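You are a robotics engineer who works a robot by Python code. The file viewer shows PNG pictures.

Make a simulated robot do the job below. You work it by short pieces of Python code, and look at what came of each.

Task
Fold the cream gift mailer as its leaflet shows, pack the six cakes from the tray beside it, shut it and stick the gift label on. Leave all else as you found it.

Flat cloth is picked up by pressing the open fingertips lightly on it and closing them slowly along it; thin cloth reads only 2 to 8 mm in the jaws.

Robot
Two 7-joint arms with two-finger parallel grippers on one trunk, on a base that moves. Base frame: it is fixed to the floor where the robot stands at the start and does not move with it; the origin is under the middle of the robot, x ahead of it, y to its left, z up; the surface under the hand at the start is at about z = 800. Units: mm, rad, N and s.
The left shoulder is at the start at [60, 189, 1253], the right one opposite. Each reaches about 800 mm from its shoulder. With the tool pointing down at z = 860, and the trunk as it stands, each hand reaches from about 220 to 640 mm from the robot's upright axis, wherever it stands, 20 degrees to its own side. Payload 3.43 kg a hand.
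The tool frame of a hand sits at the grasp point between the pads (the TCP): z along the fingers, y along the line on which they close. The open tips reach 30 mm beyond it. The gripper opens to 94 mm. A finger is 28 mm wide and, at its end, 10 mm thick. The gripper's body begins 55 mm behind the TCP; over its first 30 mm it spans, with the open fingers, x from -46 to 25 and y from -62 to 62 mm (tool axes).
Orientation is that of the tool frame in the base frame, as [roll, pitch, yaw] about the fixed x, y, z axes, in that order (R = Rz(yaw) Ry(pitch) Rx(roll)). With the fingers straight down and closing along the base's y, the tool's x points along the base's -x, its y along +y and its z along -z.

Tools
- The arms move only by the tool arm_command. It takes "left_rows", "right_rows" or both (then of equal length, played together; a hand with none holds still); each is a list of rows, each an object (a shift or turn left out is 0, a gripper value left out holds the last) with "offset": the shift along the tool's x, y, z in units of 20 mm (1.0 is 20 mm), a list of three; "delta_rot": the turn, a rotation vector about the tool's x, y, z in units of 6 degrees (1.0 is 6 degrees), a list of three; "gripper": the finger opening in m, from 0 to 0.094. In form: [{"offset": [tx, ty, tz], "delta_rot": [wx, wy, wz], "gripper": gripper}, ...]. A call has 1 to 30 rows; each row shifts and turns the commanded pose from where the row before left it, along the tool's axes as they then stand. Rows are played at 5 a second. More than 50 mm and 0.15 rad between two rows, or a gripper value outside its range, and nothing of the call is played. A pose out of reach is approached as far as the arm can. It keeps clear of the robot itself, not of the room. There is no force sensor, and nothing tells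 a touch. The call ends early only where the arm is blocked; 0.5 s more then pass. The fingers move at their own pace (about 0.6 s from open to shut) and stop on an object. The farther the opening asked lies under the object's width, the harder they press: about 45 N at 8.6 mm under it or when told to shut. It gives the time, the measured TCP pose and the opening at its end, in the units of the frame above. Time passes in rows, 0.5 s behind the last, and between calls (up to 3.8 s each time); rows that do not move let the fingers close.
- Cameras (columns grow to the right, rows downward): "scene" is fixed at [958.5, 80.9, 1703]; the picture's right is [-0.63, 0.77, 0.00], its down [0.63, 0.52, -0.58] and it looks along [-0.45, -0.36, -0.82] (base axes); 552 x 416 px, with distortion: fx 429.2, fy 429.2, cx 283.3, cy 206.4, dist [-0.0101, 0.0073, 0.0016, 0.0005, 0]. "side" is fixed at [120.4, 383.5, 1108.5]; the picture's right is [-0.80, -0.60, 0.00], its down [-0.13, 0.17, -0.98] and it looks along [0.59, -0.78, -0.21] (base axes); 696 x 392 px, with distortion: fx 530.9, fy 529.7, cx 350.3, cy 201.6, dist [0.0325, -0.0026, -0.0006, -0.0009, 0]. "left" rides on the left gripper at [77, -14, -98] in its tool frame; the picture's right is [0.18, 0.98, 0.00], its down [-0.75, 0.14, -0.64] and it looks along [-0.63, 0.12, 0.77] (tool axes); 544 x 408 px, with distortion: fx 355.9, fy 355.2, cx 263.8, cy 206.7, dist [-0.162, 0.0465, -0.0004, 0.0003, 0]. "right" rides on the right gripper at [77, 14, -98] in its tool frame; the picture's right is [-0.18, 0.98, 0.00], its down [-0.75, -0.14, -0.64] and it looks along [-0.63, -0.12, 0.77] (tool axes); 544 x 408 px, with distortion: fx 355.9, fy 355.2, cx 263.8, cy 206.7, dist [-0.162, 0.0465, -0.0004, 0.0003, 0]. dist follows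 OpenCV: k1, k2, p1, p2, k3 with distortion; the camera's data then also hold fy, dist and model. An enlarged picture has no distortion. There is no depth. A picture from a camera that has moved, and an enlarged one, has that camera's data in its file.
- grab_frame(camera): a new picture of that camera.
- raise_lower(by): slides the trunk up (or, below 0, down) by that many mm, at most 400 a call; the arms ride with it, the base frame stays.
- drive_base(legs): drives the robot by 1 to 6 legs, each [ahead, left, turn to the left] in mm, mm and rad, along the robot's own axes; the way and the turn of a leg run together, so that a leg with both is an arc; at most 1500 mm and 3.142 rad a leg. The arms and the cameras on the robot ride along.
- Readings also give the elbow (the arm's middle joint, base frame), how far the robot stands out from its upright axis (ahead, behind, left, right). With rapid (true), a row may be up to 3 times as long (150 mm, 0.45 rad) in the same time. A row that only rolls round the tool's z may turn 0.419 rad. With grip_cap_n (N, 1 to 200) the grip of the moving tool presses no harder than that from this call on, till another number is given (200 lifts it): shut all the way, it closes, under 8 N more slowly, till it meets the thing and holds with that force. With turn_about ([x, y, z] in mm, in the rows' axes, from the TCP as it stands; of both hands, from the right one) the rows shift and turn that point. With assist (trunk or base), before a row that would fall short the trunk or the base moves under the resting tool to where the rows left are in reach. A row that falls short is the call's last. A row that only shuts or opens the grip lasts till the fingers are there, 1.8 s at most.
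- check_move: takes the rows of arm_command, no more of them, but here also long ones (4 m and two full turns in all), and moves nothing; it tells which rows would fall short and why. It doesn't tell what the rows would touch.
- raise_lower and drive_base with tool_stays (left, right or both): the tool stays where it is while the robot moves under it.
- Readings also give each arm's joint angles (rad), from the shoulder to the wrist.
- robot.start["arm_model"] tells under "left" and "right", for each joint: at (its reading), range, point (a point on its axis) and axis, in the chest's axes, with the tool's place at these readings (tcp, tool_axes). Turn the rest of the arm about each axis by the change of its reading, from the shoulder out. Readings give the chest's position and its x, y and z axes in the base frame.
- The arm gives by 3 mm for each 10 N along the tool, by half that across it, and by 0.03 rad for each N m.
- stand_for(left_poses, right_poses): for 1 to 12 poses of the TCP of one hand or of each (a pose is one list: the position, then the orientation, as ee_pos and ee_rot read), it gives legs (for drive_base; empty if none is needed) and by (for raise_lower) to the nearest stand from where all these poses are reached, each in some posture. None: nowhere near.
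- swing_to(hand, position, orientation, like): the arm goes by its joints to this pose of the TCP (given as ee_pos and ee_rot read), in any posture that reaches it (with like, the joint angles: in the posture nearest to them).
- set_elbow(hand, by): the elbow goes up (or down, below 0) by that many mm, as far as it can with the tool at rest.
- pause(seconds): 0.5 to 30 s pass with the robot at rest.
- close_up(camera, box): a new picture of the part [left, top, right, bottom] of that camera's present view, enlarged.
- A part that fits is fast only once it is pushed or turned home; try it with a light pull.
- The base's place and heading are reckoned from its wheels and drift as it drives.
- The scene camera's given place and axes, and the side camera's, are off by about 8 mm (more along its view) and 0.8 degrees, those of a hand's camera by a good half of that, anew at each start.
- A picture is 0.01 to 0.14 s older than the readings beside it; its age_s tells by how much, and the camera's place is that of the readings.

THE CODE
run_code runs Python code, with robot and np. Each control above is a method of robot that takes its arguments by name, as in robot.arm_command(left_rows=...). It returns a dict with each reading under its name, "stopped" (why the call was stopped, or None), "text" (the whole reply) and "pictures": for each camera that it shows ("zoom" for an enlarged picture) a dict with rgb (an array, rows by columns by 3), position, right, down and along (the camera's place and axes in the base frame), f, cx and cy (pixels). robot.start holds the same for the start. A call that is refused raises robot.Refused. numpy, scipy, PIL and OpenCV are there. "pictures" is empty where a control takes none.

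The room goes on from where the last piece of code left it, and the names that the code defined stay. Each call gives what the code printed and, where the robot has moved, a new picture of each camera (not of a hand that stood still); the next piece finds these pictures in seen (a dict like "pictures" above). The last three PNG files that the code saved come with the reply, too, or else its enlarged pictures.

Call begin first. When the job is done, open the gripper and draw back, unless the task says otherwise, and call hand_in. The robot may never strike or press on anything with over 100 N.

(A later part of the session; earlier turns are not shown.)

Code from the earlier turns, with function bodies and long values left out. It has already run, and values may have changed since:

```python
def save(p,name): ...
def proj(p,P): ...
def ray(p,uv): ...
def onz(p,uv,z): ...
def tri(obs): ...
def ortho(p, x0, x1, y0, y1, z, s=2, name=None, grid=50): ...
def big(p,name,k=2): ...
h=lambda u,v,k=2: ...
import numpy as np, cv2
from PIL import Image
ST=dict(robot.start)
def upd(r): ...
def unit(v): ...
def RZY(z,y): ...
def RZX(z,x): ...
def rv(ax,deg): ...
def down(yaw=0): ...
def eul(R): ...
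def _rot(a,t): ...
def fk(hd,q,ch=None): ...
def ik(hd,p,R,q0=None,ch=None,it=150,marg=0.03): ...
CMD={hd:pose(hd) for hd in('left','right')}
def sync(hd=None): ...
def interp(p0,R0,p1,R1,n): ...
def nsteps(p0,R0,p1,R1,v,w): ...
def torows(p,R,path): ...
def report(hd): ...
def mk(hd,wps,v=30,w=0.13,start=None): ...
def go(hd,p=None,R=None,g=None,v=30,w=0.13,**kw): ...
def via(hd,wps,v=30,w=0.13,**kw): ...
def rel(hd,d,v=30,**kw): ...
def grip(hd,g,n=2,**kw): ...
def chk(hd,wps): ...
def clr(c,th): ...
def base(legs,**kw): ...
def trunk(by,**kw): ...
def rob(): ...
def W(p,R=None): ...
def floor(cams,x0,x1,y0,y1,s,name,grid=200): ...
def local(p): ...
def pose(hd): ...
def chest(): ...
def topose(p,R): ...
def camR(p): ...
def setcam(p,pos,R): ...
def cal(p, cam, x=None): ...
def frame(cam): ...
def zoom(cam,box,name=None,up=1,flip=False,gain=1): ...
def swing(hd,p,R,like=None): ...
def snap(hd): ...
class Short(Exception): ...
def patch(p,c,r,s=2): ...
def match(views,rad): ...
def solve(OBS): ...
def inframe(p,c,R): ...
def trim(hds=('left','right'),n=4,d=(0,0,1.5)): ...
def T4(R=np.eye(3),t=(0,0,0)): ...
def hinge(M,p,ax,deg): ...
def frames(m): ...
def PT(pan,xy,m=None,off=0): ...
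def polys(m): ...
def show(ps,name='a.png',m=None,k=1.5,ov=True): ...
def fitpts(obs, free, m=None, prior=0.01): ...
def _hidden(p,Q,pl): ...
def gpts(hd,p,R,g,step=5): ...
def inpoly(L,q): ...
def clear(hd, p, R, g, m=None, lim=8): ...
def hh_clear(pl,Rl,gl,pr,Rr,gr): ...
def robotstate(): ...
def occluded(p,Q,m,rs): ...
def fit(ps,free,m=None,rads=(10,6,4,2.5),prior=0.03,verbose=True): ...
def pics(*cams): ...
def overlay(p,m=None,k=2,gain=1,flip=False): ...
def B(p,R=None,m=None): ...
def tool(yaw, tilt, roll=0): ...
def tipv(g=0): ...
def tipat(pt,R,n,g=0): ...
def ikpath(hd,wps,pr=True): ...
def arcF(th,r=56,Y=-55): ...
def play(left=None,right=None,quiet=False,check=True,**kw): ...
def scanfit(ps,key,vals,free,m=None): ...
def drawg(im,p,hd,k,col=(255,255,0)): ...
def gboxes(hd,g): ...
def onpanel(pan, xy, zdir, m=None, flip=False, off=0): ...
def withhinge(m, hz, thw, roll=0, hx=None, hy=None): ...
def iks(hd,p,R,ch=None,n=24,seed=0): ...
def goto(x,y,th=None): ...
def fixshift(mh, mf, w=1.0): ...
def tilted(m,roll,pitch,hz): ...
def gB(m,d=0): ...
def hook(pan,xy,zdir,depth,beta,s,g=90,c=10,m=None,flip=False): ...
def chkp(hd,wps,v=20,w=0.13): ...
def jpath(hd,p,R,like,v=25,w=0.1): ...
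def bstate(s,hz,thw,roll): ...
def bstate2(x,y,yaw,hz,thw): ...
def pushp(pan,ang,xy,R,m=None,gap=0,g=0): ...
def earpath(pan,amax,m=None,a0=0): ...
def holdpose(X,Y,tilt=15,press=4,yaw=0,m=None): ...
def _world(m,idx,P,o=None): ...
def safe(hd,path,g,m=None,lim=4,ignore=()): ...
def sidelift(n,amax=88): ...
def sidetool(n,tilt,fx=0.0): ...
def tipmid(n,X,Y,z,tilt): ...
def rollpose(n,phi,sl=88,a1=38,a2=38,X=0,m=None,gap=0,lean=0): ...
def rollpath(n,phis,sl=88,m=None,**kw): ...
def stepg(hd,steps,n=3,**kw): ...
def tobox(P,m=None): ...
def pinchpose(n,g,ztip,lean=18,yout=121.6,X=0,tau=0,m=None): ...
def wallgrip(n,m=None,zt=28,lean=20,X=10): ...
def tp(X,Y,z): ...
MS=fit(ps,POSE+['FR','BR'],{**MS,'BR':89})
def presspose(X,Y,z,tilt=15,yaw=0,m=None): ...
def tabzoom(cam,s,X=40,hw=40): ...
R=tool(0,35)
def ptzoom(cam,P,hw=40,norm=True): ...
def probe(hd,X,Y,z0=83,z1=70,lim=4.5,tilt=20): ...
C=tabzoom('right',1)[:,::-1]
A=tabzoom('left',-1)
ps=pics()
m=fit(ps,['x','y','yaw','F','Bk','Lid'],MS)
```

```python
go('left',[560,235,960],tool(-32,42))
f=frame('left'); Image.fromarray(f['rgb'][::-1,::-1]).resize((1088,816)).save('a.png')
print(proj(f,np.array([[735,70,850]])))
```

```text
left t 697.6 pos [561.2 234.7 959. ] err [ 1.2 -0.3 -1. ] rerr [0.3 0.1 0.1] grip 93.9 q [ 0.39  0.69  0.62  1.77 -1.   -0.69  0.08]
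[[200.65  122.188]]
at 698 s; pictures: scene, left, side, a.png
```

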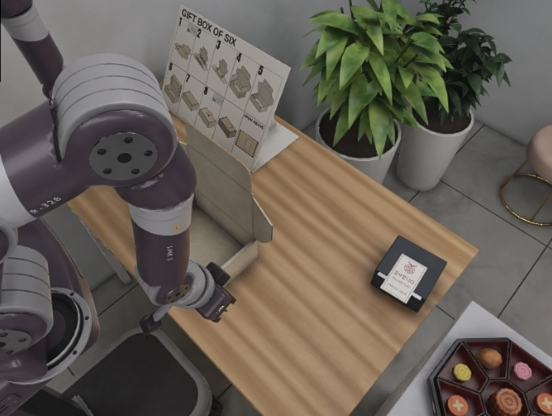

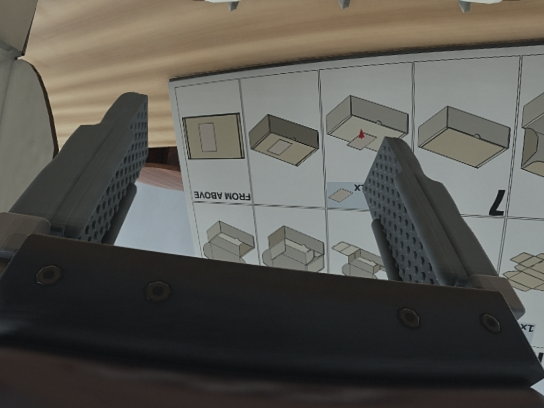

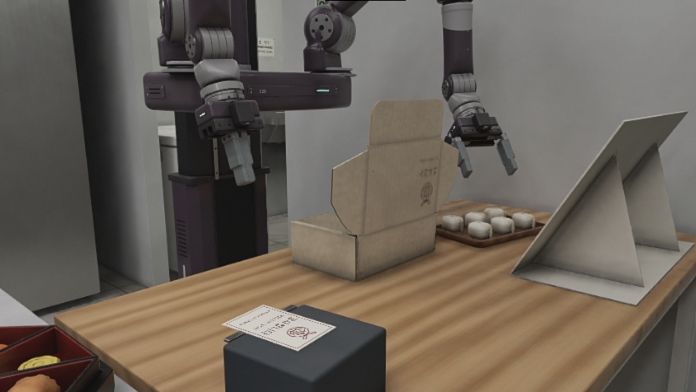

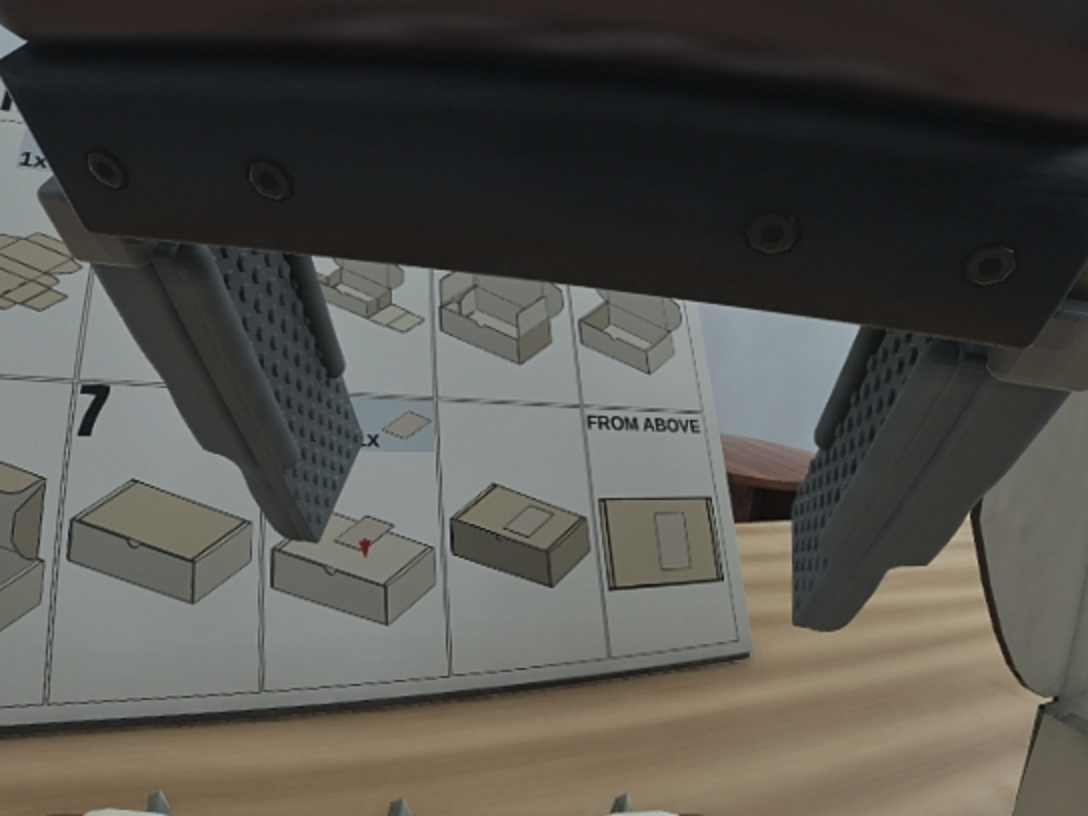

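```python
zl=zoom('left',[170,103,260,171],'a.png',up=2,flip=True,gain=1.6)
zl2=zoom('left',[240,103,330,171],'b.png',up=2,flip=True,gain=1.6)
print(zl['rgb'].shape)
```

```text
(410, 544, 3)
at 698 s; pictures: a.png, b.png
```

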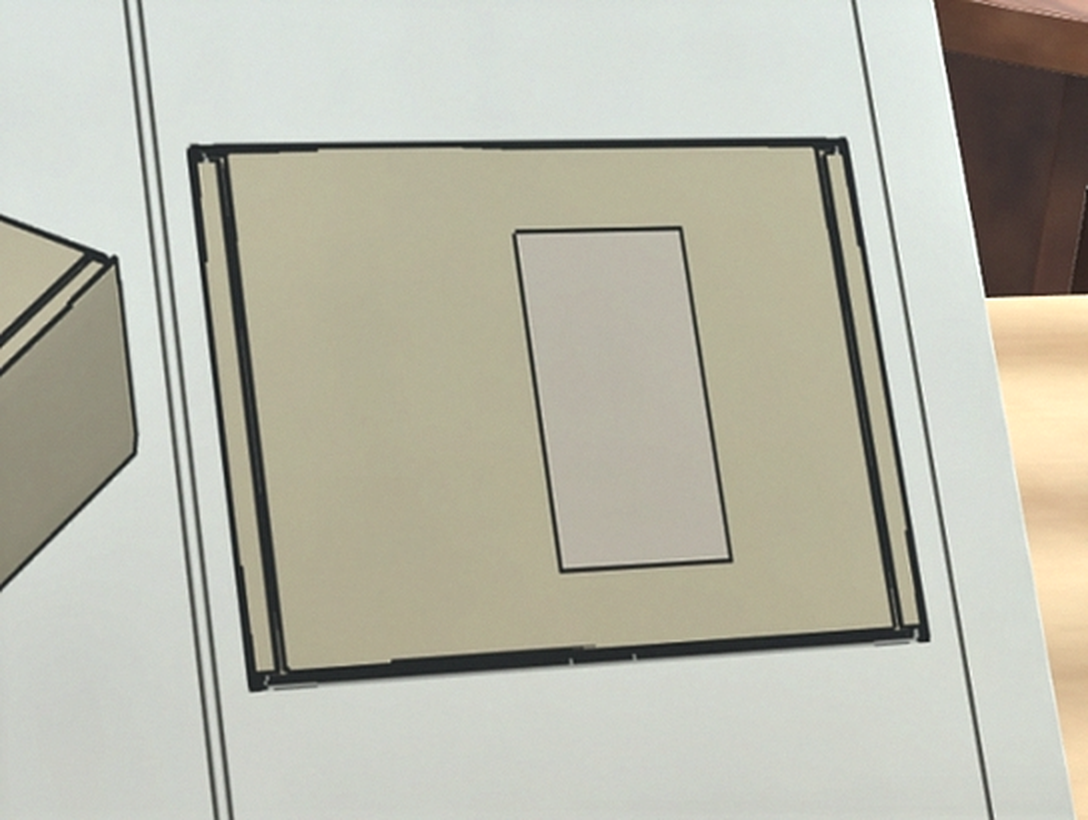

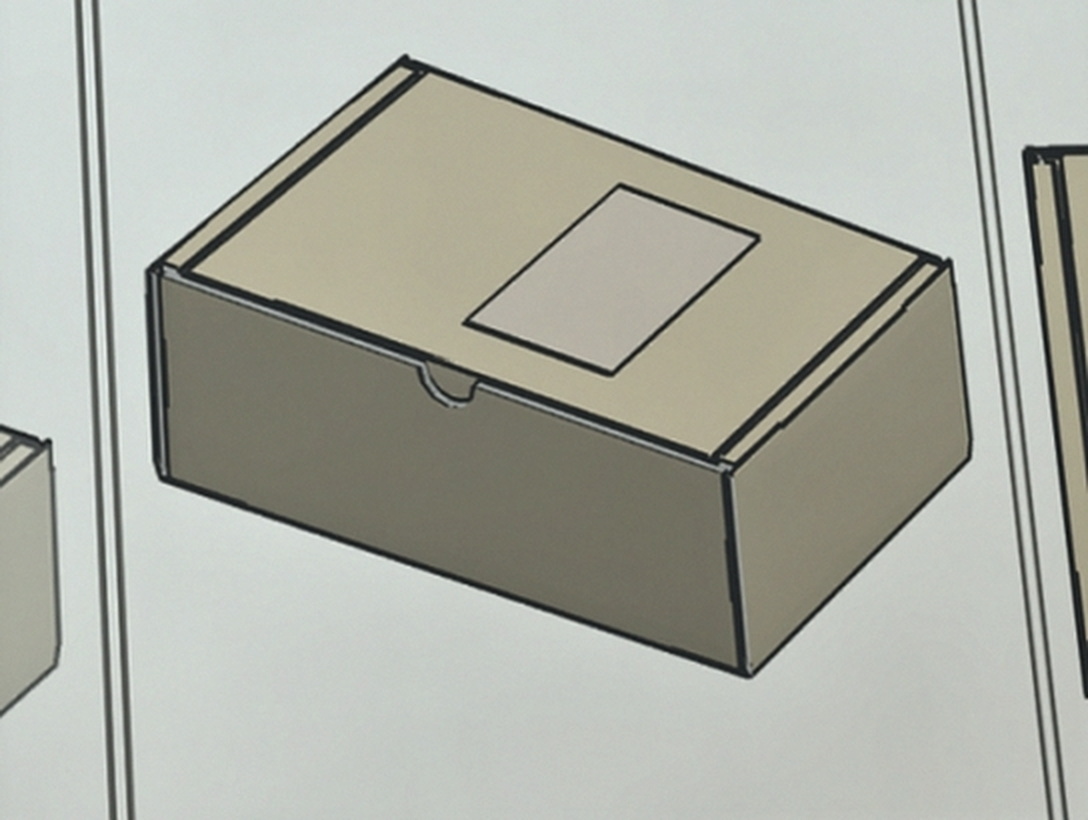

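```python
Hm=cv2.getPerspectiveTransform(np.float32([[191,147],[845,140],[926,639],[252,689]]),np.float32([[78,118.5],[78,-118.5],[-78,-118.5],[-78,118.5]]))
LC=cv2.perspectiveTransform(np.float32([[[514,232],[681,227],[731,560],[561,571]]]),Hm)[0]; print(LC.round(1),LC.mean(0))
print(cv2.perspectiveTransform(np.float32([[[571,660],[634,657],[228,160],[816,152]]]),Hm)[0])
go('left',[520,265,1010],tool(0,0+12))
go('left',[510,265,1010],tool(0,-8))
c1=frame('left'); Image.fromarray(c1['rgb'][::-1,::-1]).resize((1088,816)).save('a.png')
```

```text
[[ 50.7  10.5]
 [ 51.2 -50.7]
 [-50.6 -50.9]
 [-50.7  10.2]] [  0.131 -20.236]
[[ -76.48    10.917]
 [ -76.949  -11.202]
 [  73.978  106.578]
 [  74.231 -106.442]]
left t 700.7 pos [ 519.9  264.1 1010. ] err [-0.1 -0.9 -0. ] rerr [ 0.1 -0.1  0.2] grip 93.9 q [ 0.23  0.74 -0.03  2.2  -2.17 -0.05  1.95]
NOT PLAYED (from row 0): left hand would fall short: row 1, 2, 3 (row 1: the arm can't take that pose from this posture; short by 3.0 mm and 0.105 rad; another posture of the arm reaches the last pose; with assist the robot looks for a place from which the rows are in reach)
Traceback (most recent call last):
  File "code126", line 5, in <module>
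    go('left',[510,265,1010],tool(0,-8))
    ~~^^^^^^^^^^^^^^^^^^^^^^^^^^^^^^^^^^
  File "code44", line 12, in play
    print('NOT PLAYED (from row %d):'%i,t); raise Short()
                                            ^^^^^^^^^^^^^
Short
at 701 s; pictures: scene, left, side
```

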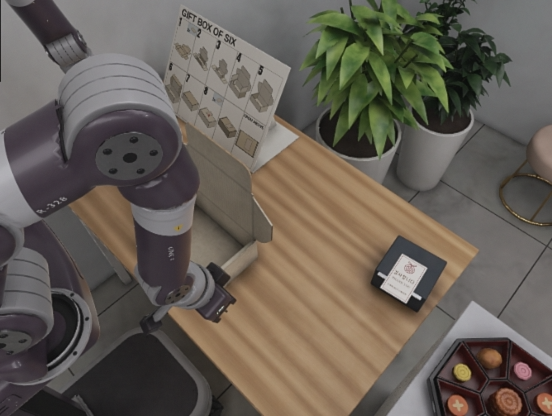

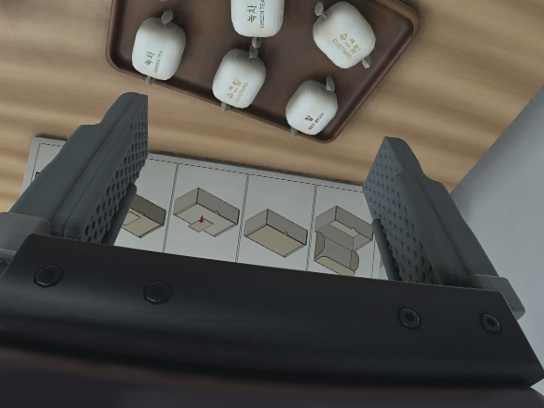

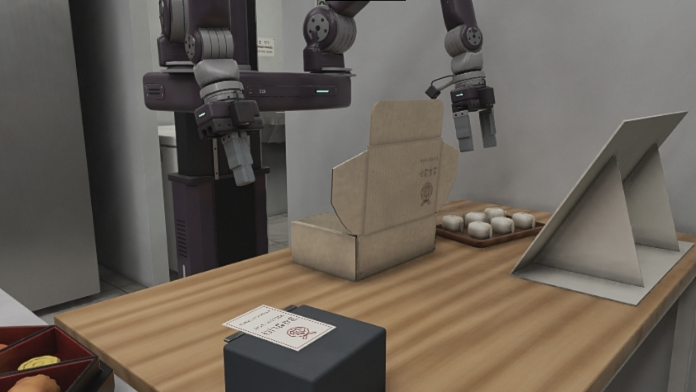

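```python
c0_=frame('left')
p=np.array([430,265,1000.]); R=tool(0,15)
q,e1,e2=ik('left',p,R,q0=[0.2,0.3,0.7,2.3,0,-0.5,0]); print(q.round(2),e1,e2)
swing('left',p,R,like=q)
c1=frame('left'); Image.fromarray(c1['rgb'][::-1,::-1]).resize((1088,816)).save('a.png')
import inspect
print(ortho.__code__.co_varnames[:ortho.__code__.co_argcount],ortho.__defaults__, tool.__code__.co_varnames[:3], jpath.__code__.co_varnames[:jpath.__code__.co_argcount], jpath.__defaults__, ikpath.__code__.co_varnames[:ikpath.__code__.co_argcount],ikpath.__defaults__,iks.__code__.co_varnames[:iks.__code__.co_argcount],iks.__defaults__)
ortho(c1,460,680,130,410,830,4,'b.png',True)
```

```text
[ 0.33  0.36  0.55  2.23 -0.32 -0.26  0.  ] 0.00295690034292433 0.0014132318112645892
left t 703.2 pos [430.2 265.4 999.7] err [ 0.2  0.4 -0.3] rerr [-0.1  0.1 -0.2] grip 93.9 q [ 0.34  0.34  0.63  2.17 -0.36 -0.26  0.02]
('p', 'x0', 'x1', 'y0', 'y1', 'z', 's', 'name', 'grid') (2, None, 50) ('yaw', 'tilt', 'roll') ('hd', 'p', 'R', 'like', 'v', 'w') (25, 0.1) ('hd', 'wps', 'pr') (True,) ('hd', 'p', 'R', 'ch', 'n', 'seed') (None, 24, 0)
at 703 s; pictures: scene, left, side, a.png, b.png
```

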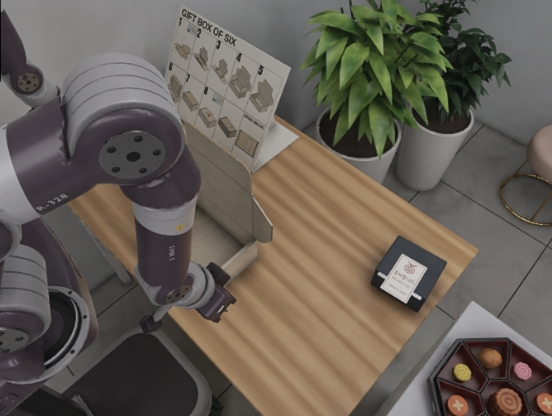

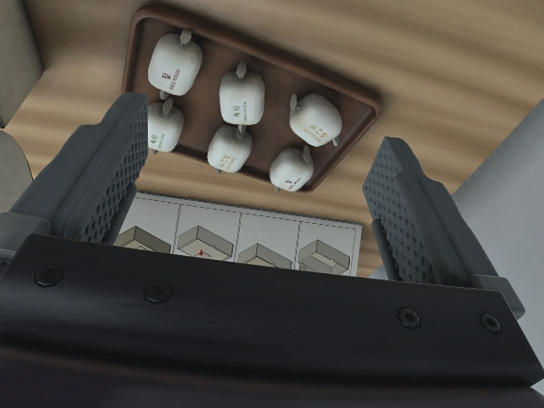

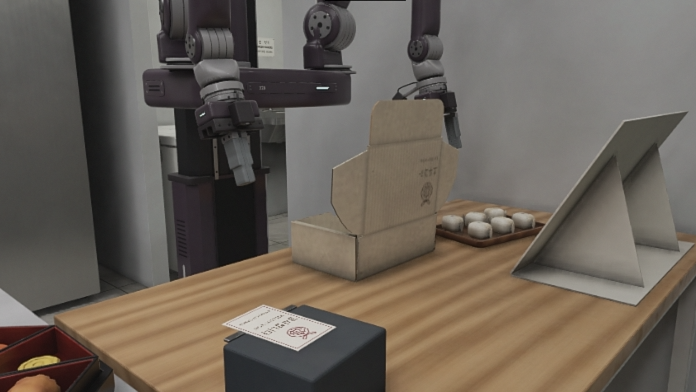

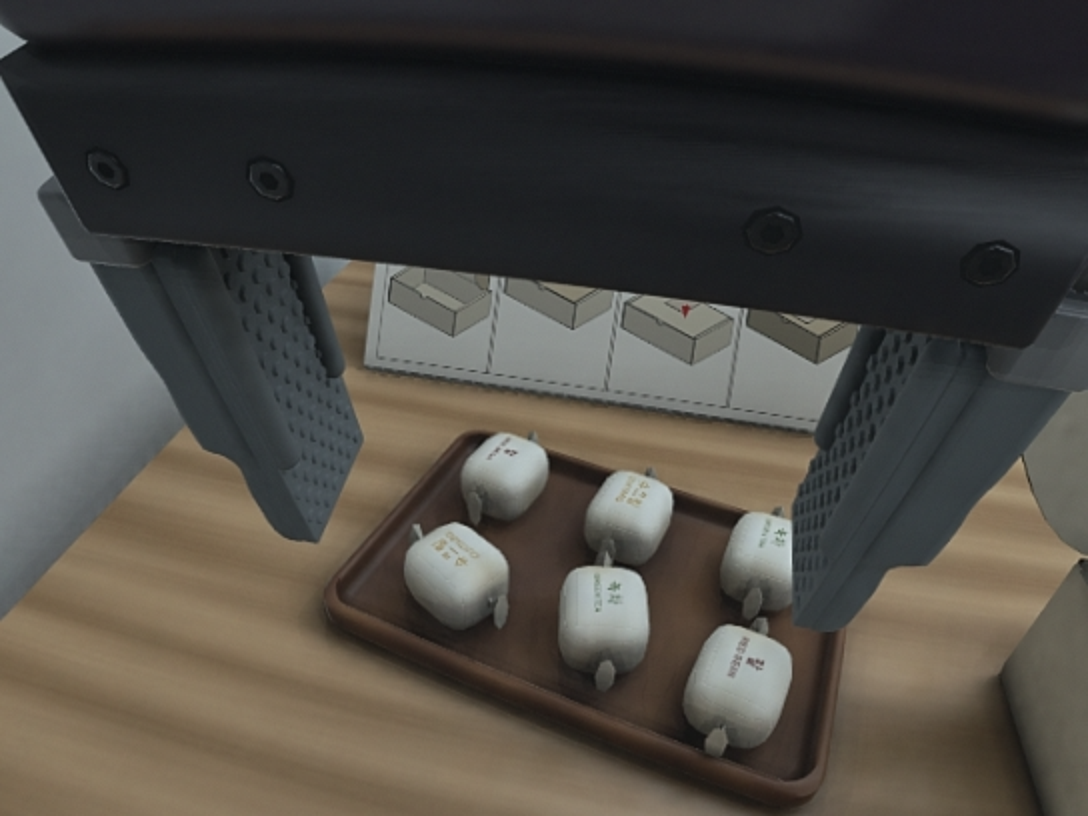

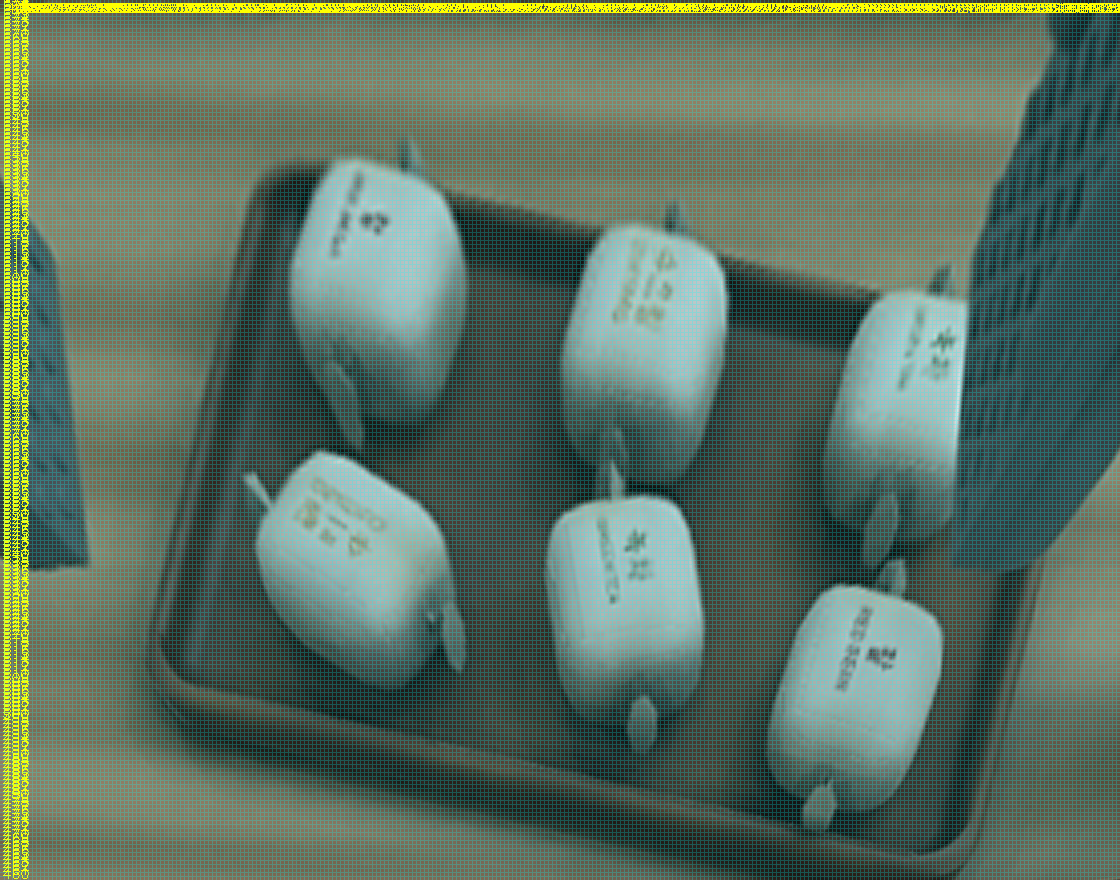

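```python
from scipy.ndimage import distance_transform_edt as edt, map_coordinates, gaussian_filter
from scipy.optimize import least_squares
zs=zoom('side',[425,190,555,260]); 
zc=zoom('scene',[105,115,205,200])
go('left',[400,255,985],tool(0,12)); c2=frame('left')
go('left',[470,330,985],tool(-25,20)); c3=frame('left')
_u=np.random.RandomState(0).normal(size=(1500,3)); 
def cakepts(c,dim,e=3.6):
    u=_u/ (np.abs(_u)**e).sum(1,keepdims=True)**(1/e)
    return (u*dim[:3])@rv([0,0,1],c[2]).T+[c[0],c[1],dim[3]]
def cakeedge(c,dim,cam,e=3.6,n=40):
    # silhouette points: support points in directions normal to the line of sight
    C=np.array([c[0],c[1],dim[3]]); Rz=rv([0,0,1],c[2]); d=unit(C-cam); a=unit(np.cross(d,[0.1,0.2,1])); b=np.cross(d,a)
    t=np.linspace(0,2*np.pi,n,endpoint=False); N=np.cos(t)[:,None]*a+np.sin(t)[:,None]*b
    N=N-d*20/np.linalg.norm(C-cam)
    w=(N@Rz)*dim[:3]; q=e/(e-1); s=np.sign(w)*np.abs(w)**(q-1)/((np.abs(w)**q).sum(1,keepdims=True))**((q-1)/q)
    return (s*dim[:3])@Rz.T+C, N
CK=np.array([[515,197,-15],[537,254,5],[548,320,48],[583,183,-15],[600,249,-8],[612,315,-15]],float); DIM=np.array([24,19,19,824.])
def fitcakes(views,CK,DIM,fitdim=True,rads=(8,5,3,2),e=3.6):
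    CK=CK.copy(); DIM=DIM.copy()
    for p in views:
        a=p['rgb'].astype(float); p['w']=gaussian_filter(np.log(a[...,2]+10),0.7)
    for rad in rads:
        data=[]
        for vi,p in enumerate(views):
            H,Wd=p['w'].shape
            for i,c in enumerate(CK):
                P,N=cakeedge(c,DIM,p['position'],e); uv=proj(p,P); nn=proj(p,P+N)-uv; sc=np.linalg.norm(nn,axis=1); nn/=sc[:,None]
                s=np.linspace(-1,1,31)[None]*rad*sc[:,None]; X=uv[:,None]+s[...,None]*nn[:,None]
                f=lambda d: map_coordinates(p['w'],[X[...,1]+d*nn[:,1:2],X[...,0]+d*nn[:,0:1]],order=1,mode='nearest')
                G=f(-1)-f(1); j=(G*(1-.3*np.linspace(-1,1,31)**2)).argmax(1); k=np.arange(len(j))
                ok=(G[k,j]>0.15)&(j>0)&(j<30)&(uv[:,0]>3)&(uv[:,0]<Wd-3)&(uv[:,1]>3)&(uv[:,1]<H-3)
                data.append((p,i,ok,X[k,j],nn,sc))
        def res(x):
            ck=x[:3*len(CK)].reshape(-1,3); dm=x[-4:] if fitdim else DIM
            return np.r_[np.concatenate([(((proj(p,cakeedge(ck[i],dm,p['position'],e)[0])-X)*nn).sum(1)/sc)[ok] for p,i,ok,X,nn,sc in data]),0.02*(x-x0)]
        x0=np.r_[CK.ravel(),DIM] if fitdim else CK.ravel().copy()
        s=least_squares(res,x0,loss='cauchy',f_scale=rad/4,max_nfev=10); CK=s.x[:3*len(CK)].reshape(-1,3)
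        if fitdim: DIM=s.x[-4:]
    print(CK.round(1),DIM.round(1),np.median(np.abs(res(s.x))).round(2)); return CK,DIM
def showcakes(views,CK,DIM,name,k=2):
    out=[]
    for p in views:
        im=np.array(Image.fromarray(p['rgb']).resize((p['rgb'].shape[1]*k,p['rgb'].shape[0]*k),Image.BICUBIC))
        for c in CK:
            for u,v in (proj(p,cakeedge(c,DIM,p['position'])[0])+.5)*k-.5: cv2.circle(im,(int(u),int(v)),1,(255,0,0),-1)
        out.append(im[::-1,::-1][-500:] if p['cam'] in('left','right') else im[:500])
    Image.fromarray(np.hstack(out)).save(name)
CK,DIM=fitcakes([c0_,c1,c2,c3],CK,DIM)
showcakes([c2,c3],CK,DIM,'a.png'); showcakes([zs,zc],CK,DIM,'b.png')
```

```text
left t 704.0 pos [401.2 254.8 984.6] err [ 1.2 -0.2 -0.4] rerr [-0.1 -0.2 -0.1] grip 93.9 q [ 0.32  0.28  0.72  2.19 -0.26 -0.27 -0.06]
left t 705.3 pos [469.8 329.6 984.6] err [-0.2 -0.4 -0.4] rerr [-0.2  0.1  0.1] grip 93.9 q [ 0.6   0.69  0.21  2.14 -1.3  -0.31  0.29]
[[509.  195.7 -17.8]
 [532.2 254.1   8.3]
 [542.  322.9  57.6]
 [581.9 181.5 -14.4]
 [597.8 249.3 -16.6]
 [613.8 317.3 -18.4]] [ 22.   19.   16.  822.3] 0.26
at 705 s; pictures: scene, left, side
```

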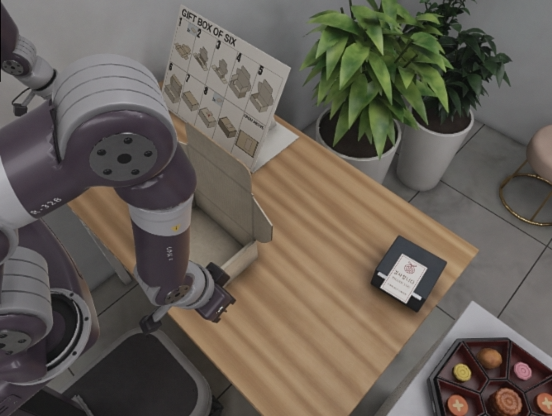

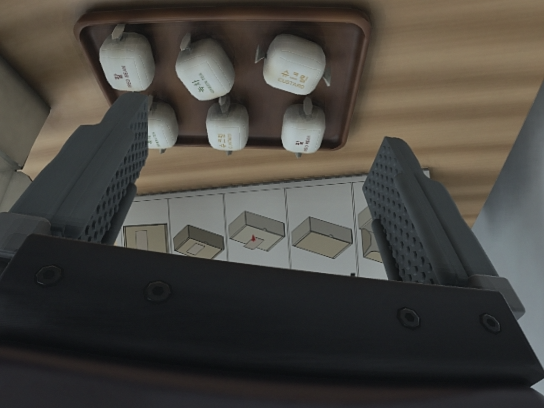

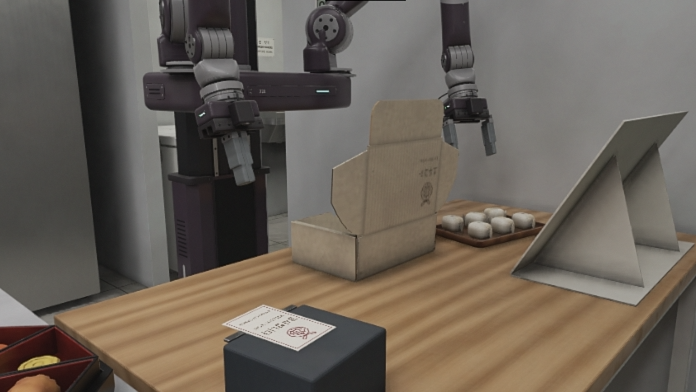

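View /workdir/runs/start0/a.png

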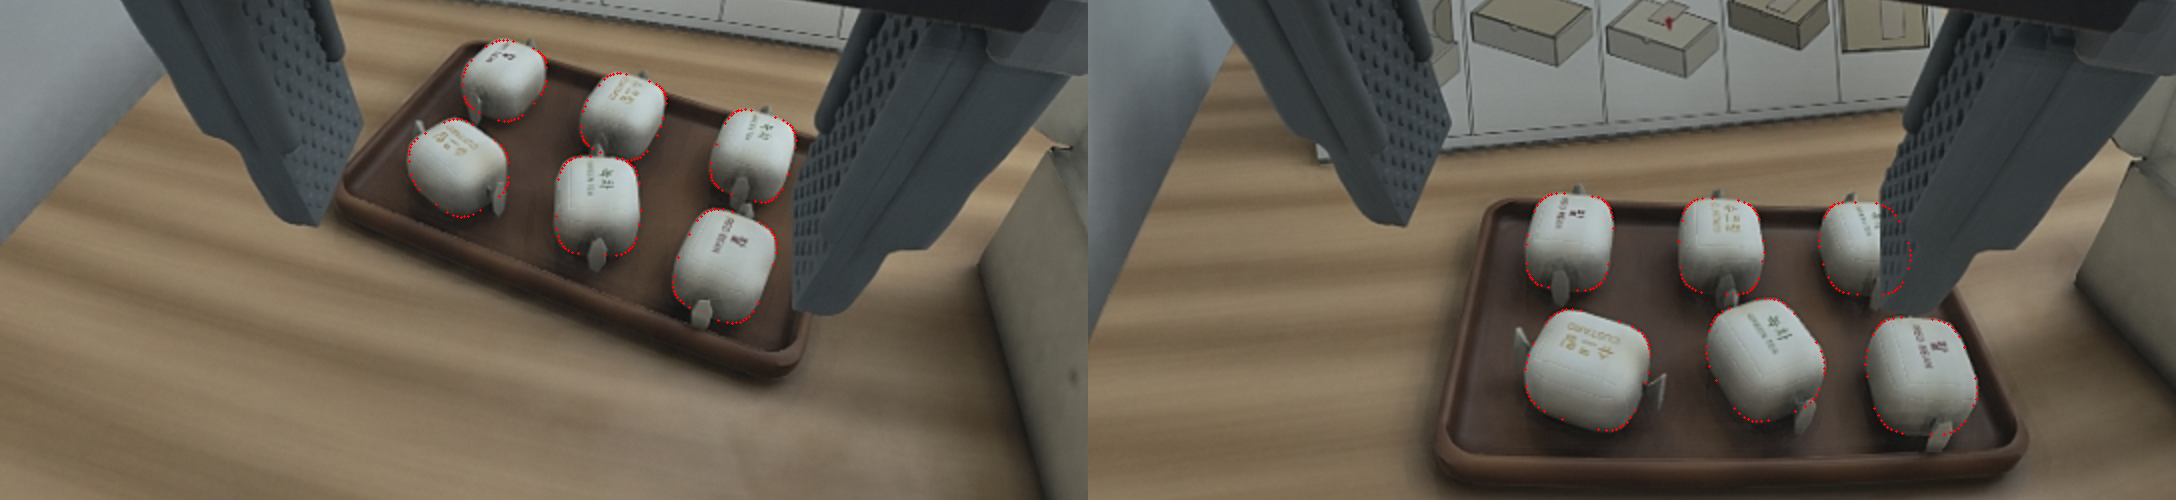

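View /workdir/runs/start0/b.png

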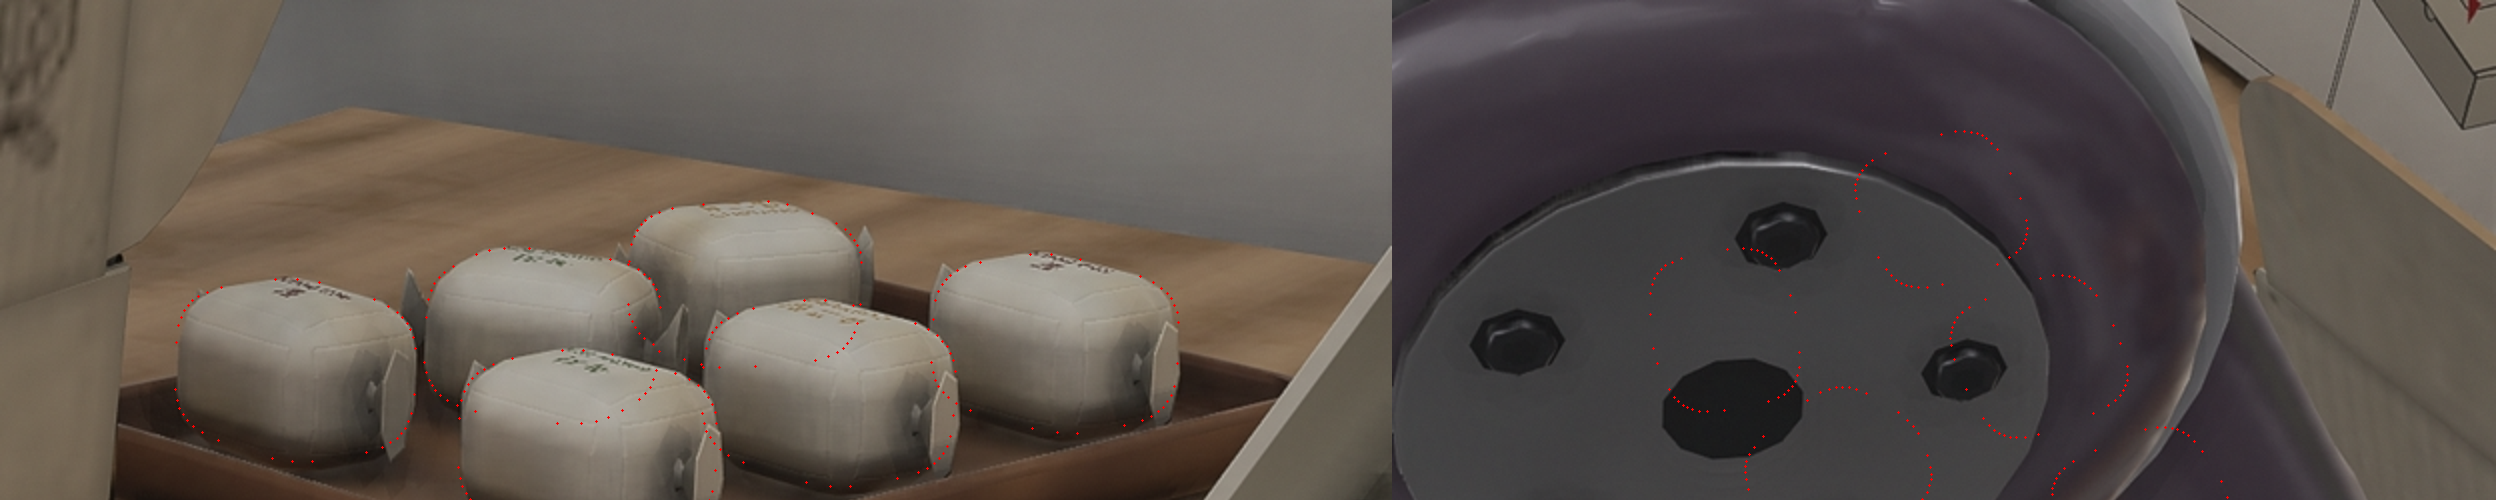

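```python
print(gboxes('left',50))
def cakegrasp(c,tilt,zc=824.5,dz=22):
    R=tool(c[2],tilt); return np.array([c[0],c[1],zc])-R[:,2]*dz,R
def cakeplace(X,Y,tilt,zc=821.0,dz=22,m=None):
    m=m or MS; P=B([X,Y,0],m=m); return cakegrasp([P[0],P[1],m['yaw']],tilt,zc,dz)
def ptsclear(hd,p,R,g,P):
    L=(P-p)@R; out={}
    for n_,X,Y,Z in gboxes(hd,g):
        lo=np.array([X[0],Y[0],Z[0]]);hi=np.array([X[1],Y[1],Z[1]]); d=np.maximum(lo-L,L-hi)
        dist=np.where((d<0).all(1),d.max(1),np.linalg.norm(np.maximum(d,0),axis=1)); out[n_]=round(dist.min(),1)
    return {k:float(v) for k,v in out.items() if v<8}
SPOT=[(40,-60),(40,0),(40,60),(-22,-60),(-22,0),(-22,60)]
T=20
for i,c in enumerate(CK):
    p,R=cakegrasp(c,T); q,e1,e2=ik('left',p,R,q0=[0.3,0.9,0.5,1.7,0,-0.4,0]); q2=ik('left',p+[0,0,100],R,q0=q)[0]
    print(i,p.round(0),q.round(2),q2.round(2),round(e1,1),ptsclear('left',p,R,52,np.vstack([cakepts(d,DIM) for j,d in enumerate(CK) if j>i] or [np.zeros((1,3))])),clear('left',p,R,52,MS,10))
for X,Y in SPOT:
    p,R=cakeplace(X,Y,T); q,e1,e2=ik('left',p,R,q0=[-0.6,0.9,0.5,1.7,0.6,-0.4,0]); print(X,Y,p.round(0),q.round(2),round(e1,1),clear('left',p,R,48,MS,12))
```

```text
[('tip+', (-14.3, 14.3), (25.0, 35.0), (3, 32)), ('tip-', (-14.3, 14.3), (-35.0, -25.0), (3, 32)), ('fin+', (-14.5, 14.5), (25.0, 39.3), (-53, 3)), ('fin-', (-14.5, 14.5), (-39.3, -25.0), (-53, 3)), ('body', (-25, 25), (-48, 48), (-103, -53)), ('pod', (-46, -25), (-17, 17), (-95, -56)), ('wrist', (-36, 36), (-36, 36), (-170, -103)), ('up', (-45, 45), (-45, 45), (-245, -170)), ('cam', (66, 104), (-31, 3), (-130, -94))]
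0 [502. 198. 845.] [ 0.11  0.96  0.59  1.74 -0.3  -0.48 -0.12] [ 0.11  0.64  0.52  1.99 -0.4  -0.36 -0.01] 0.0 {'tip+': 4.4} {}
1 [525. 253. 845.] [ 0.18  0.99  0.54  1.68 -0.02 -0.42 -0.01] [ 0.18  0.67  0.5   1.92 -0.03 -0.29  0.  ] 0.1 {'tip+': 6.7} {}
2 [538. 317. 845.] [ 0.2   1.11  0.33  1.63  0.96 -0.31 -0.16] [ 0.2   0.89  0.15  1.94  1.26 -0.27 -0.47] 0.0 {} {}
3 [575. 183. 845.] [ 0.04  1.06  0.43  1.57 -0.36 -0.27  0.08] [ 0.04  0.8   0.33  1.83 -0.56 -0.18  0.29] 0.0 {} {}
4 [591. 251. 845.] [ 0.22  1.16  0.27  1.56 -0.8  -0.23  0.31] [ 0.22  0.97  0.05  1.89 -1.16 -0.18  0.67] 0.0 {} {}
5 [607. 320. 845.] [ 0.38  1.37 -0.08  1.6  -1.46 -0.22  0.8 ] [ 0.38  1.14 -0.18  1.84 -1.89 -0.23  1.23] 0.0 {} {}
40 -60 [ 504. -114.  842.] [-0.81  1.36 -0.03  1.58  1.54 -0.25 -0.76] 0.0 {'tip+:base': 4.1, 'tip-:base': 4.1, 'body:SR': 9.3, 'fin-:SR2': 10.0, 'body:SR2': 5.0, 'fin-:SR3': 10.0, 'body:SR3': 5.0, 'tip+:table': 6.7}
40 0 [505. -54. 842.] [-0.7   1.16  0.29  1.58  0.98 -0.27 -0.29] 0.0 {'tip+:base': 4.1, 'tip-:base': 4.1, 'tip+:table': 6.7}
40 60 [506.   6. 842.] [-0.56  1.04  0.48  1.6   0.6  -0.33 -0.04] 0.0 {'tip+:base': 4.1, 'tip-:base': 4.1, 'body:SL': 9.3, 'fin+:SL2': 10.0, 'body:SL2': 5.0, 'fin+:SL3': 10.0, 'body:SL3': 5.0, 'tip+:table': 6.7}
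-22 -60 [ 442. -113.  842.] [-0.93  1.19  0.23  1.61  1.23 -0.29 -0.32] 0.0 {'tip+:base': 3.9, 'tip-:base': 3.9, 'body:F': 9.7, 'body:FR': 10.6, 'body:SR': 9.3, 'fin-:SR2': 10.0, 'body:SR2': 5.0, 'fin-:SR3': 10.0, 'body:SR3': 5.0, 'tip+:table': 6.7}
-22 0 [443. -53. 842.] [-0.82  1.04  0.48  1.64  0.8  -0.36  0.02] 0.0 {'tip+:base': 3.9, 'tip-:base': 3.9, 'body:F': 9.7, 'tip+:table': 6.7}
-22 60 [444.   7. 842.] [-0.68  0.95  0.62  1.7   0.51 -0.46  0.18] 0.1 {'tip+:base': 3.9, 'tip-:base': 3.9, 'body:F': 9.7, 'body:FL': 10.6, 'body:SL': 9.3, 'fin+:SL2': 10.0, 'body:SL2': 5.0, 'fin+:SL3': 10.0, 'body:SL3': 5.0, 'tip+:table': 6.7}
at 705 s; pictures: none, as the robot has not moved
```

```python
T=22
SPOT=[(38,-58),(38,0),(38,58),(-24,-58),(-24,0),(-24,58)]
def hover(i,g=52):
    p,R=cakegrasp(CK[i],T,dz=23)
    path=mk('left',[(p+[0,0,85],R,g)],30,0.1); print('safe',safe('left',path,g,MS,8)); play(left=path,quiet=True)
    go('left',p+[0,0,35],R,v=15,quiet=True)
    return p,R
p,R=hover(0)
f=frame('left'); showcakes([f],CK,DIM,'a.png')
go('left',p,R,v=8)
f=frame('left'); showcakes([f],CK,DIM,'b.png')
```

```text
safe [(array([476.161, 303.658, 974.165]), array([[-0.859,  0.4  ,  0.32 ],
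       [ 0.375,  0.917, -0.139],
       [-0.349,  0.   , -0.937]]), 52), (array([482.323, 277.316, 963.33 ]), array([[-0.866,  0.377,  0.329],
       [ 0.352,  0.926, -0.133],
       [-0.355,  0.001, -0.935]]), 52), (array([488.484, 250.975, 952.495]), array([[-0.872,  0.353,  0.338],
       [ 0.33 ,  0.935, -0.127],
       [-0.362,  0.001, -0.932]]), 52), (array([494.645, 224.633, 941.66 ]), array([[-0.878,  0.33 ,  0.348],
       [ 0.307,  0.944, -0.121],
       [-0.368,  0.   , -0.93 ]]), 52), (array([500.807, 198.291, 930.825]), array([[-0.883,  0.306,  0.357],
       [ 0.284,  0.952, -0.115],
       [-0.375,  0.   , -0.927]]), 52)]
left t 709.4 pos [500.1 197.6 846.2] err [-0.7 -0.7  0.4] rerr [ 0. -0. -0.] grip 51.7 q [ 0.13  0.91  0.67  1.7  -0.32 -0.52 -0.13]
at 709 s; pictures: scene, left, side, a.png, b.png
```

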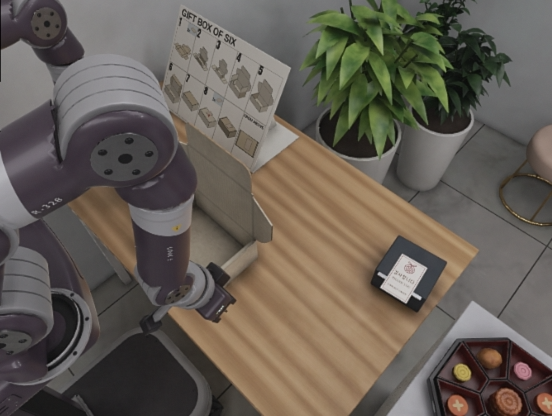

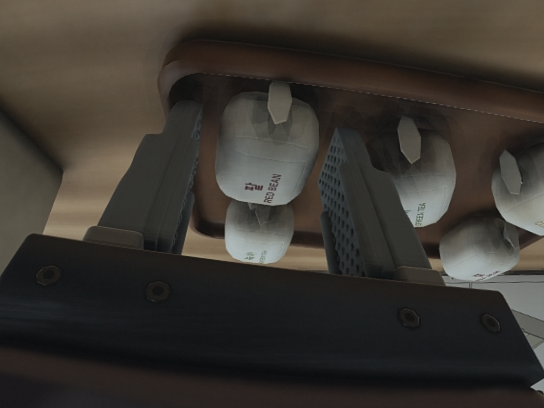

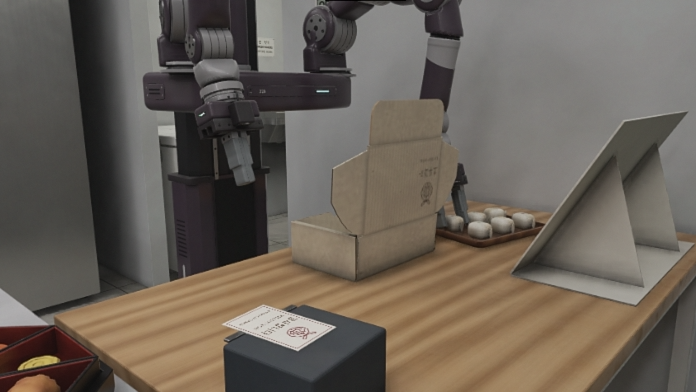

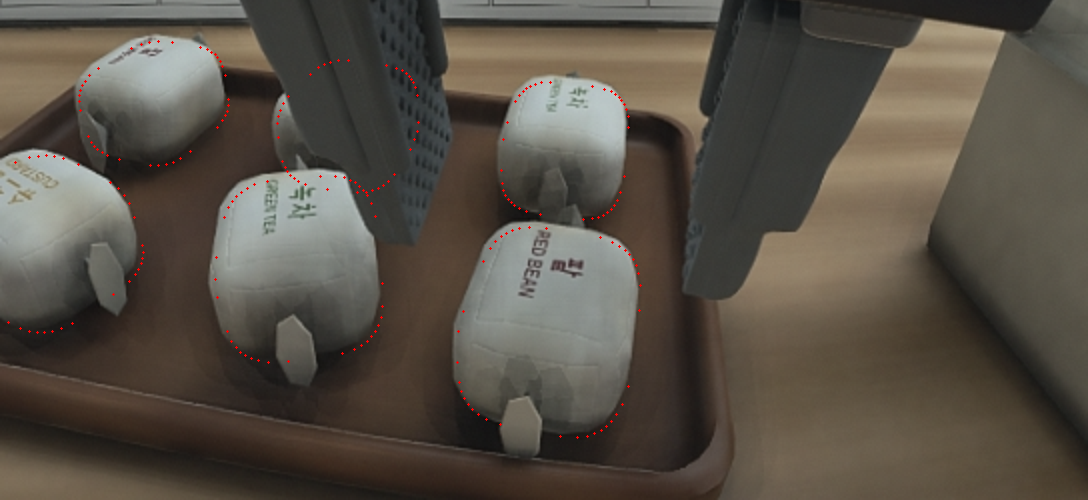

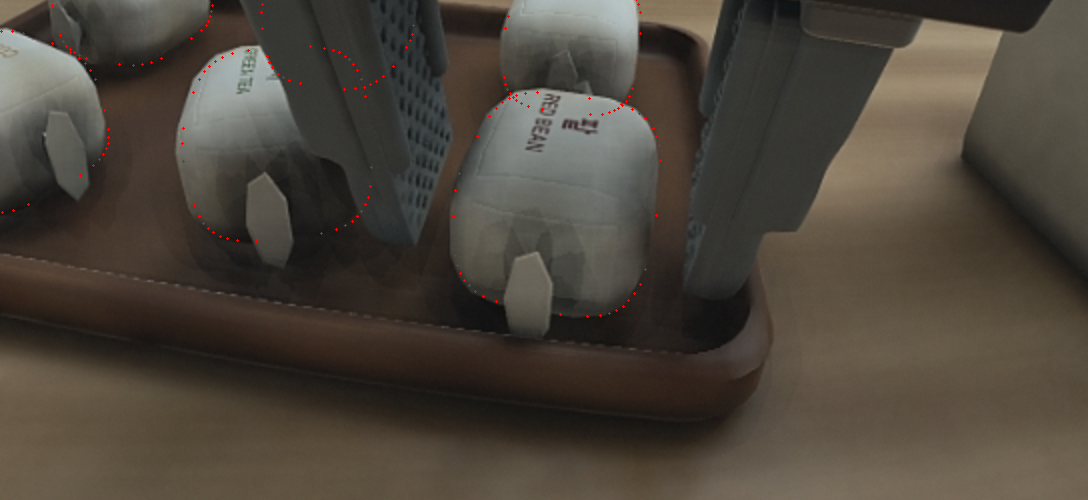

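```python
def take():
    p,R=CMD['left']; play(left=[(p,R,28)],grip_cap_n=6,quiet=True); grip('left',28,3)
    g=ST['left_gripper_width']; assert 33<g<48,g
    go('left',p+[0,0,20],R,v=7,quiet=True); go('left',p+[0,0,88],R,v=20,quiet=True); print('held',ST['left_gripper_width'])
def carry(k):
    p,R=CMD['left']; pp,Rp=cakeplace(*SPOT[k],T,dz=23)
    wps=[([min(p[0],480),p[1]-(p[1]-190)*0.3,935],tool(0.5*np.degrees(np.arctan2(-R[0,1],R[1,1])),T)),([455,100,935],Rp),([min(pp[0],480),pp[1],935],Rp),([pp[0],pp[1],905],Rp)]
    if k>=3: wps[-1]=([pp[0]+3,pp[1],912],Rp)
    play(left=safe('left',mk('left',wps,25,0.1),45,MS,8))
    return pp,Rp
take(); pp,Rp=carry(0)
```

```text
left t 711.4 pos [500.5 197.6 846.4] err [-0.3 -0.7  0.6] rerr [ 0.1  0.2 -0. ] grip 41.6 q [ 0.13  0.91  0.67  1.7  -0.32 -0.52 -0.12]
held 41.6
left t 717.7 pos [ 501.  -112.6  905.5] err [-0.2 -0.8  0.5] rerr [ 0.2  0.2 -0.2] grip 41.6 q [-0.82  1.13  0.03  1.72  1.54 -0.28 -0.76]
at 718 s; pictures: scene, left, side
```

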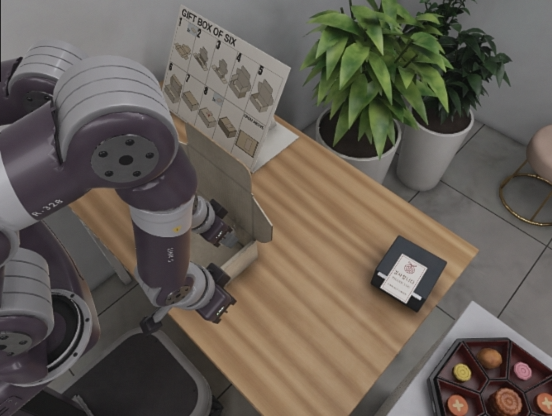

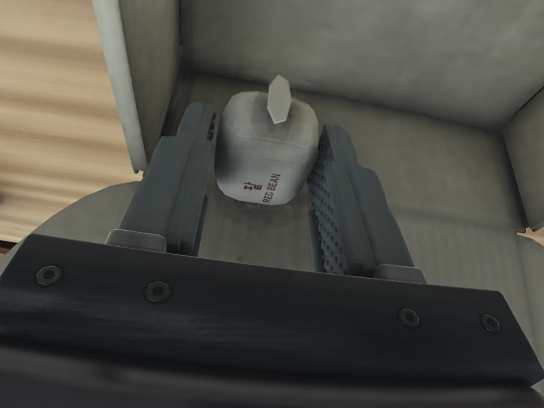

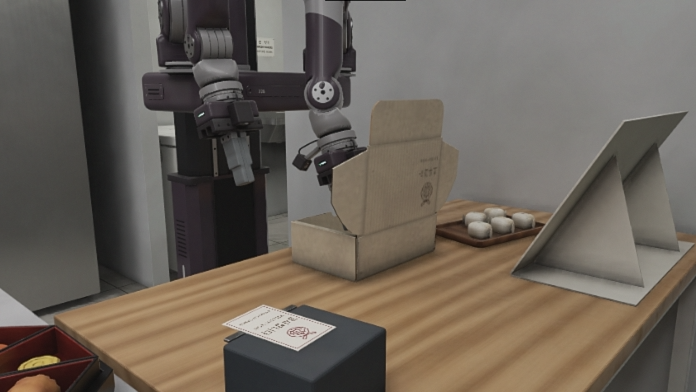

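```python
def put(pp,Rp,g=50):
    go('left',pp+[0,0,12],Rp,v=14,quiet=True); go('left',pp+[0,0,0],Rp,v=3)
    grip('left',g,4,quiet=True)
    go('left',pp+[0,0,35],Rp,v=10,quiet=True); go('left',[min(pp[0],480),pp[1],935],Rp,v=20,quiet=True)
put(pp,Rp)
```

```text
left t 720.6 pos [ 501.1 -112.4  843.4] err [-0.2 -0.6  1.1] rerr [-0. -0. -0.] grip 41.6 q [-0.82  1.27  0.12  1.54  1.36 -0.28 -0.57]
at 724 s; pictures: scene, left, side
```

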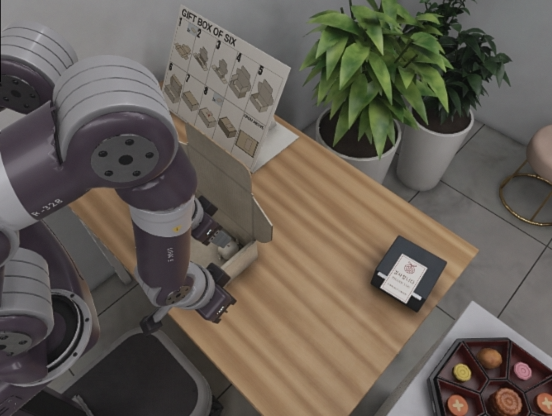

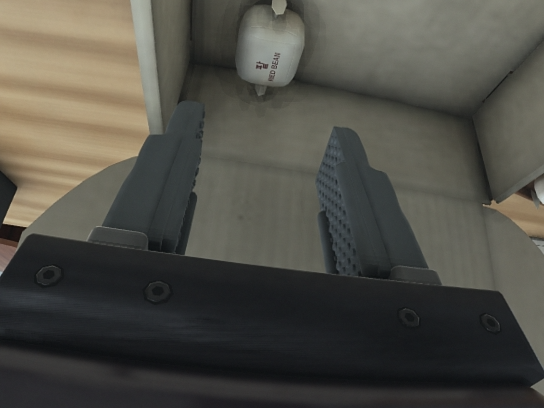

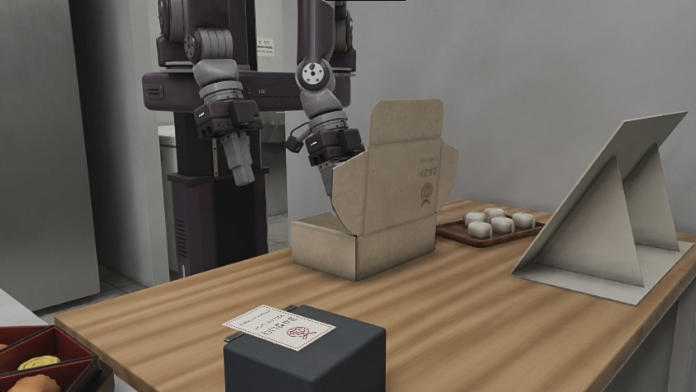

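```python
def fetch(i,g=53):
    p,R=cakegrasp(CK[i],T,dz=23); p0,R0=CMD['left']
    wps=[([455,100,935],R0,g),([min(p[0],480),p[1]-(p[1]-190)*0.3,935],tool(CK[i][2]/2,T)),(p+[0,0,85],R)]
    play(left=safe('left',mk('left',wps,30,0.11),g,MS,8),quiet=True)
    go('left',p+[0,0,35],R,v=15,quiet=True); go('left',p,R,v=8)
    f=frame('left'); showcakes([f],CK[i:],DIM,'a.png',k=1)
fetch(1); take(); pp,Rp=carry(1); put(pp,Rp)
```

```text
left t 731.3 pos [525.2 252.6 846.2] err [ 1.5 -0.3  0.4] rerr [0.1 0.2 0. ] grip 52.5 q [ 0.18  0.92  0.65  1.64 -0.02 -0.45 -0.01]
left t 733.4 pos [525.  252.5 845.8] err [ 1.3 -0.3 -0. ] rerr [-0.2  0.2 -0.1] grip 41.1 q [ 0.19  0.92  0.65  1.64 -0.04 -0.45  0.  ]
held 41.1
left t 739.5 pos [501.1 -54.8 904.9] err [-0.7 -1.1 -0.1] rerr [0.1 0.2 0.3] grip 41.1 q [-0.72  0.95  0.29  1.75  1.06 -0.28 -0.36]
left t 741.9 pos [501.1 -55.8 842.2] err [-0.8 -2.  -0.1] rerr [0.  0.2 0. ] grip 41.1 q [-0.72  1.1   0.38  1.57  0.92 -0.31 -0.22]
at 746 s; pictures: scene, left, side, a.png
```

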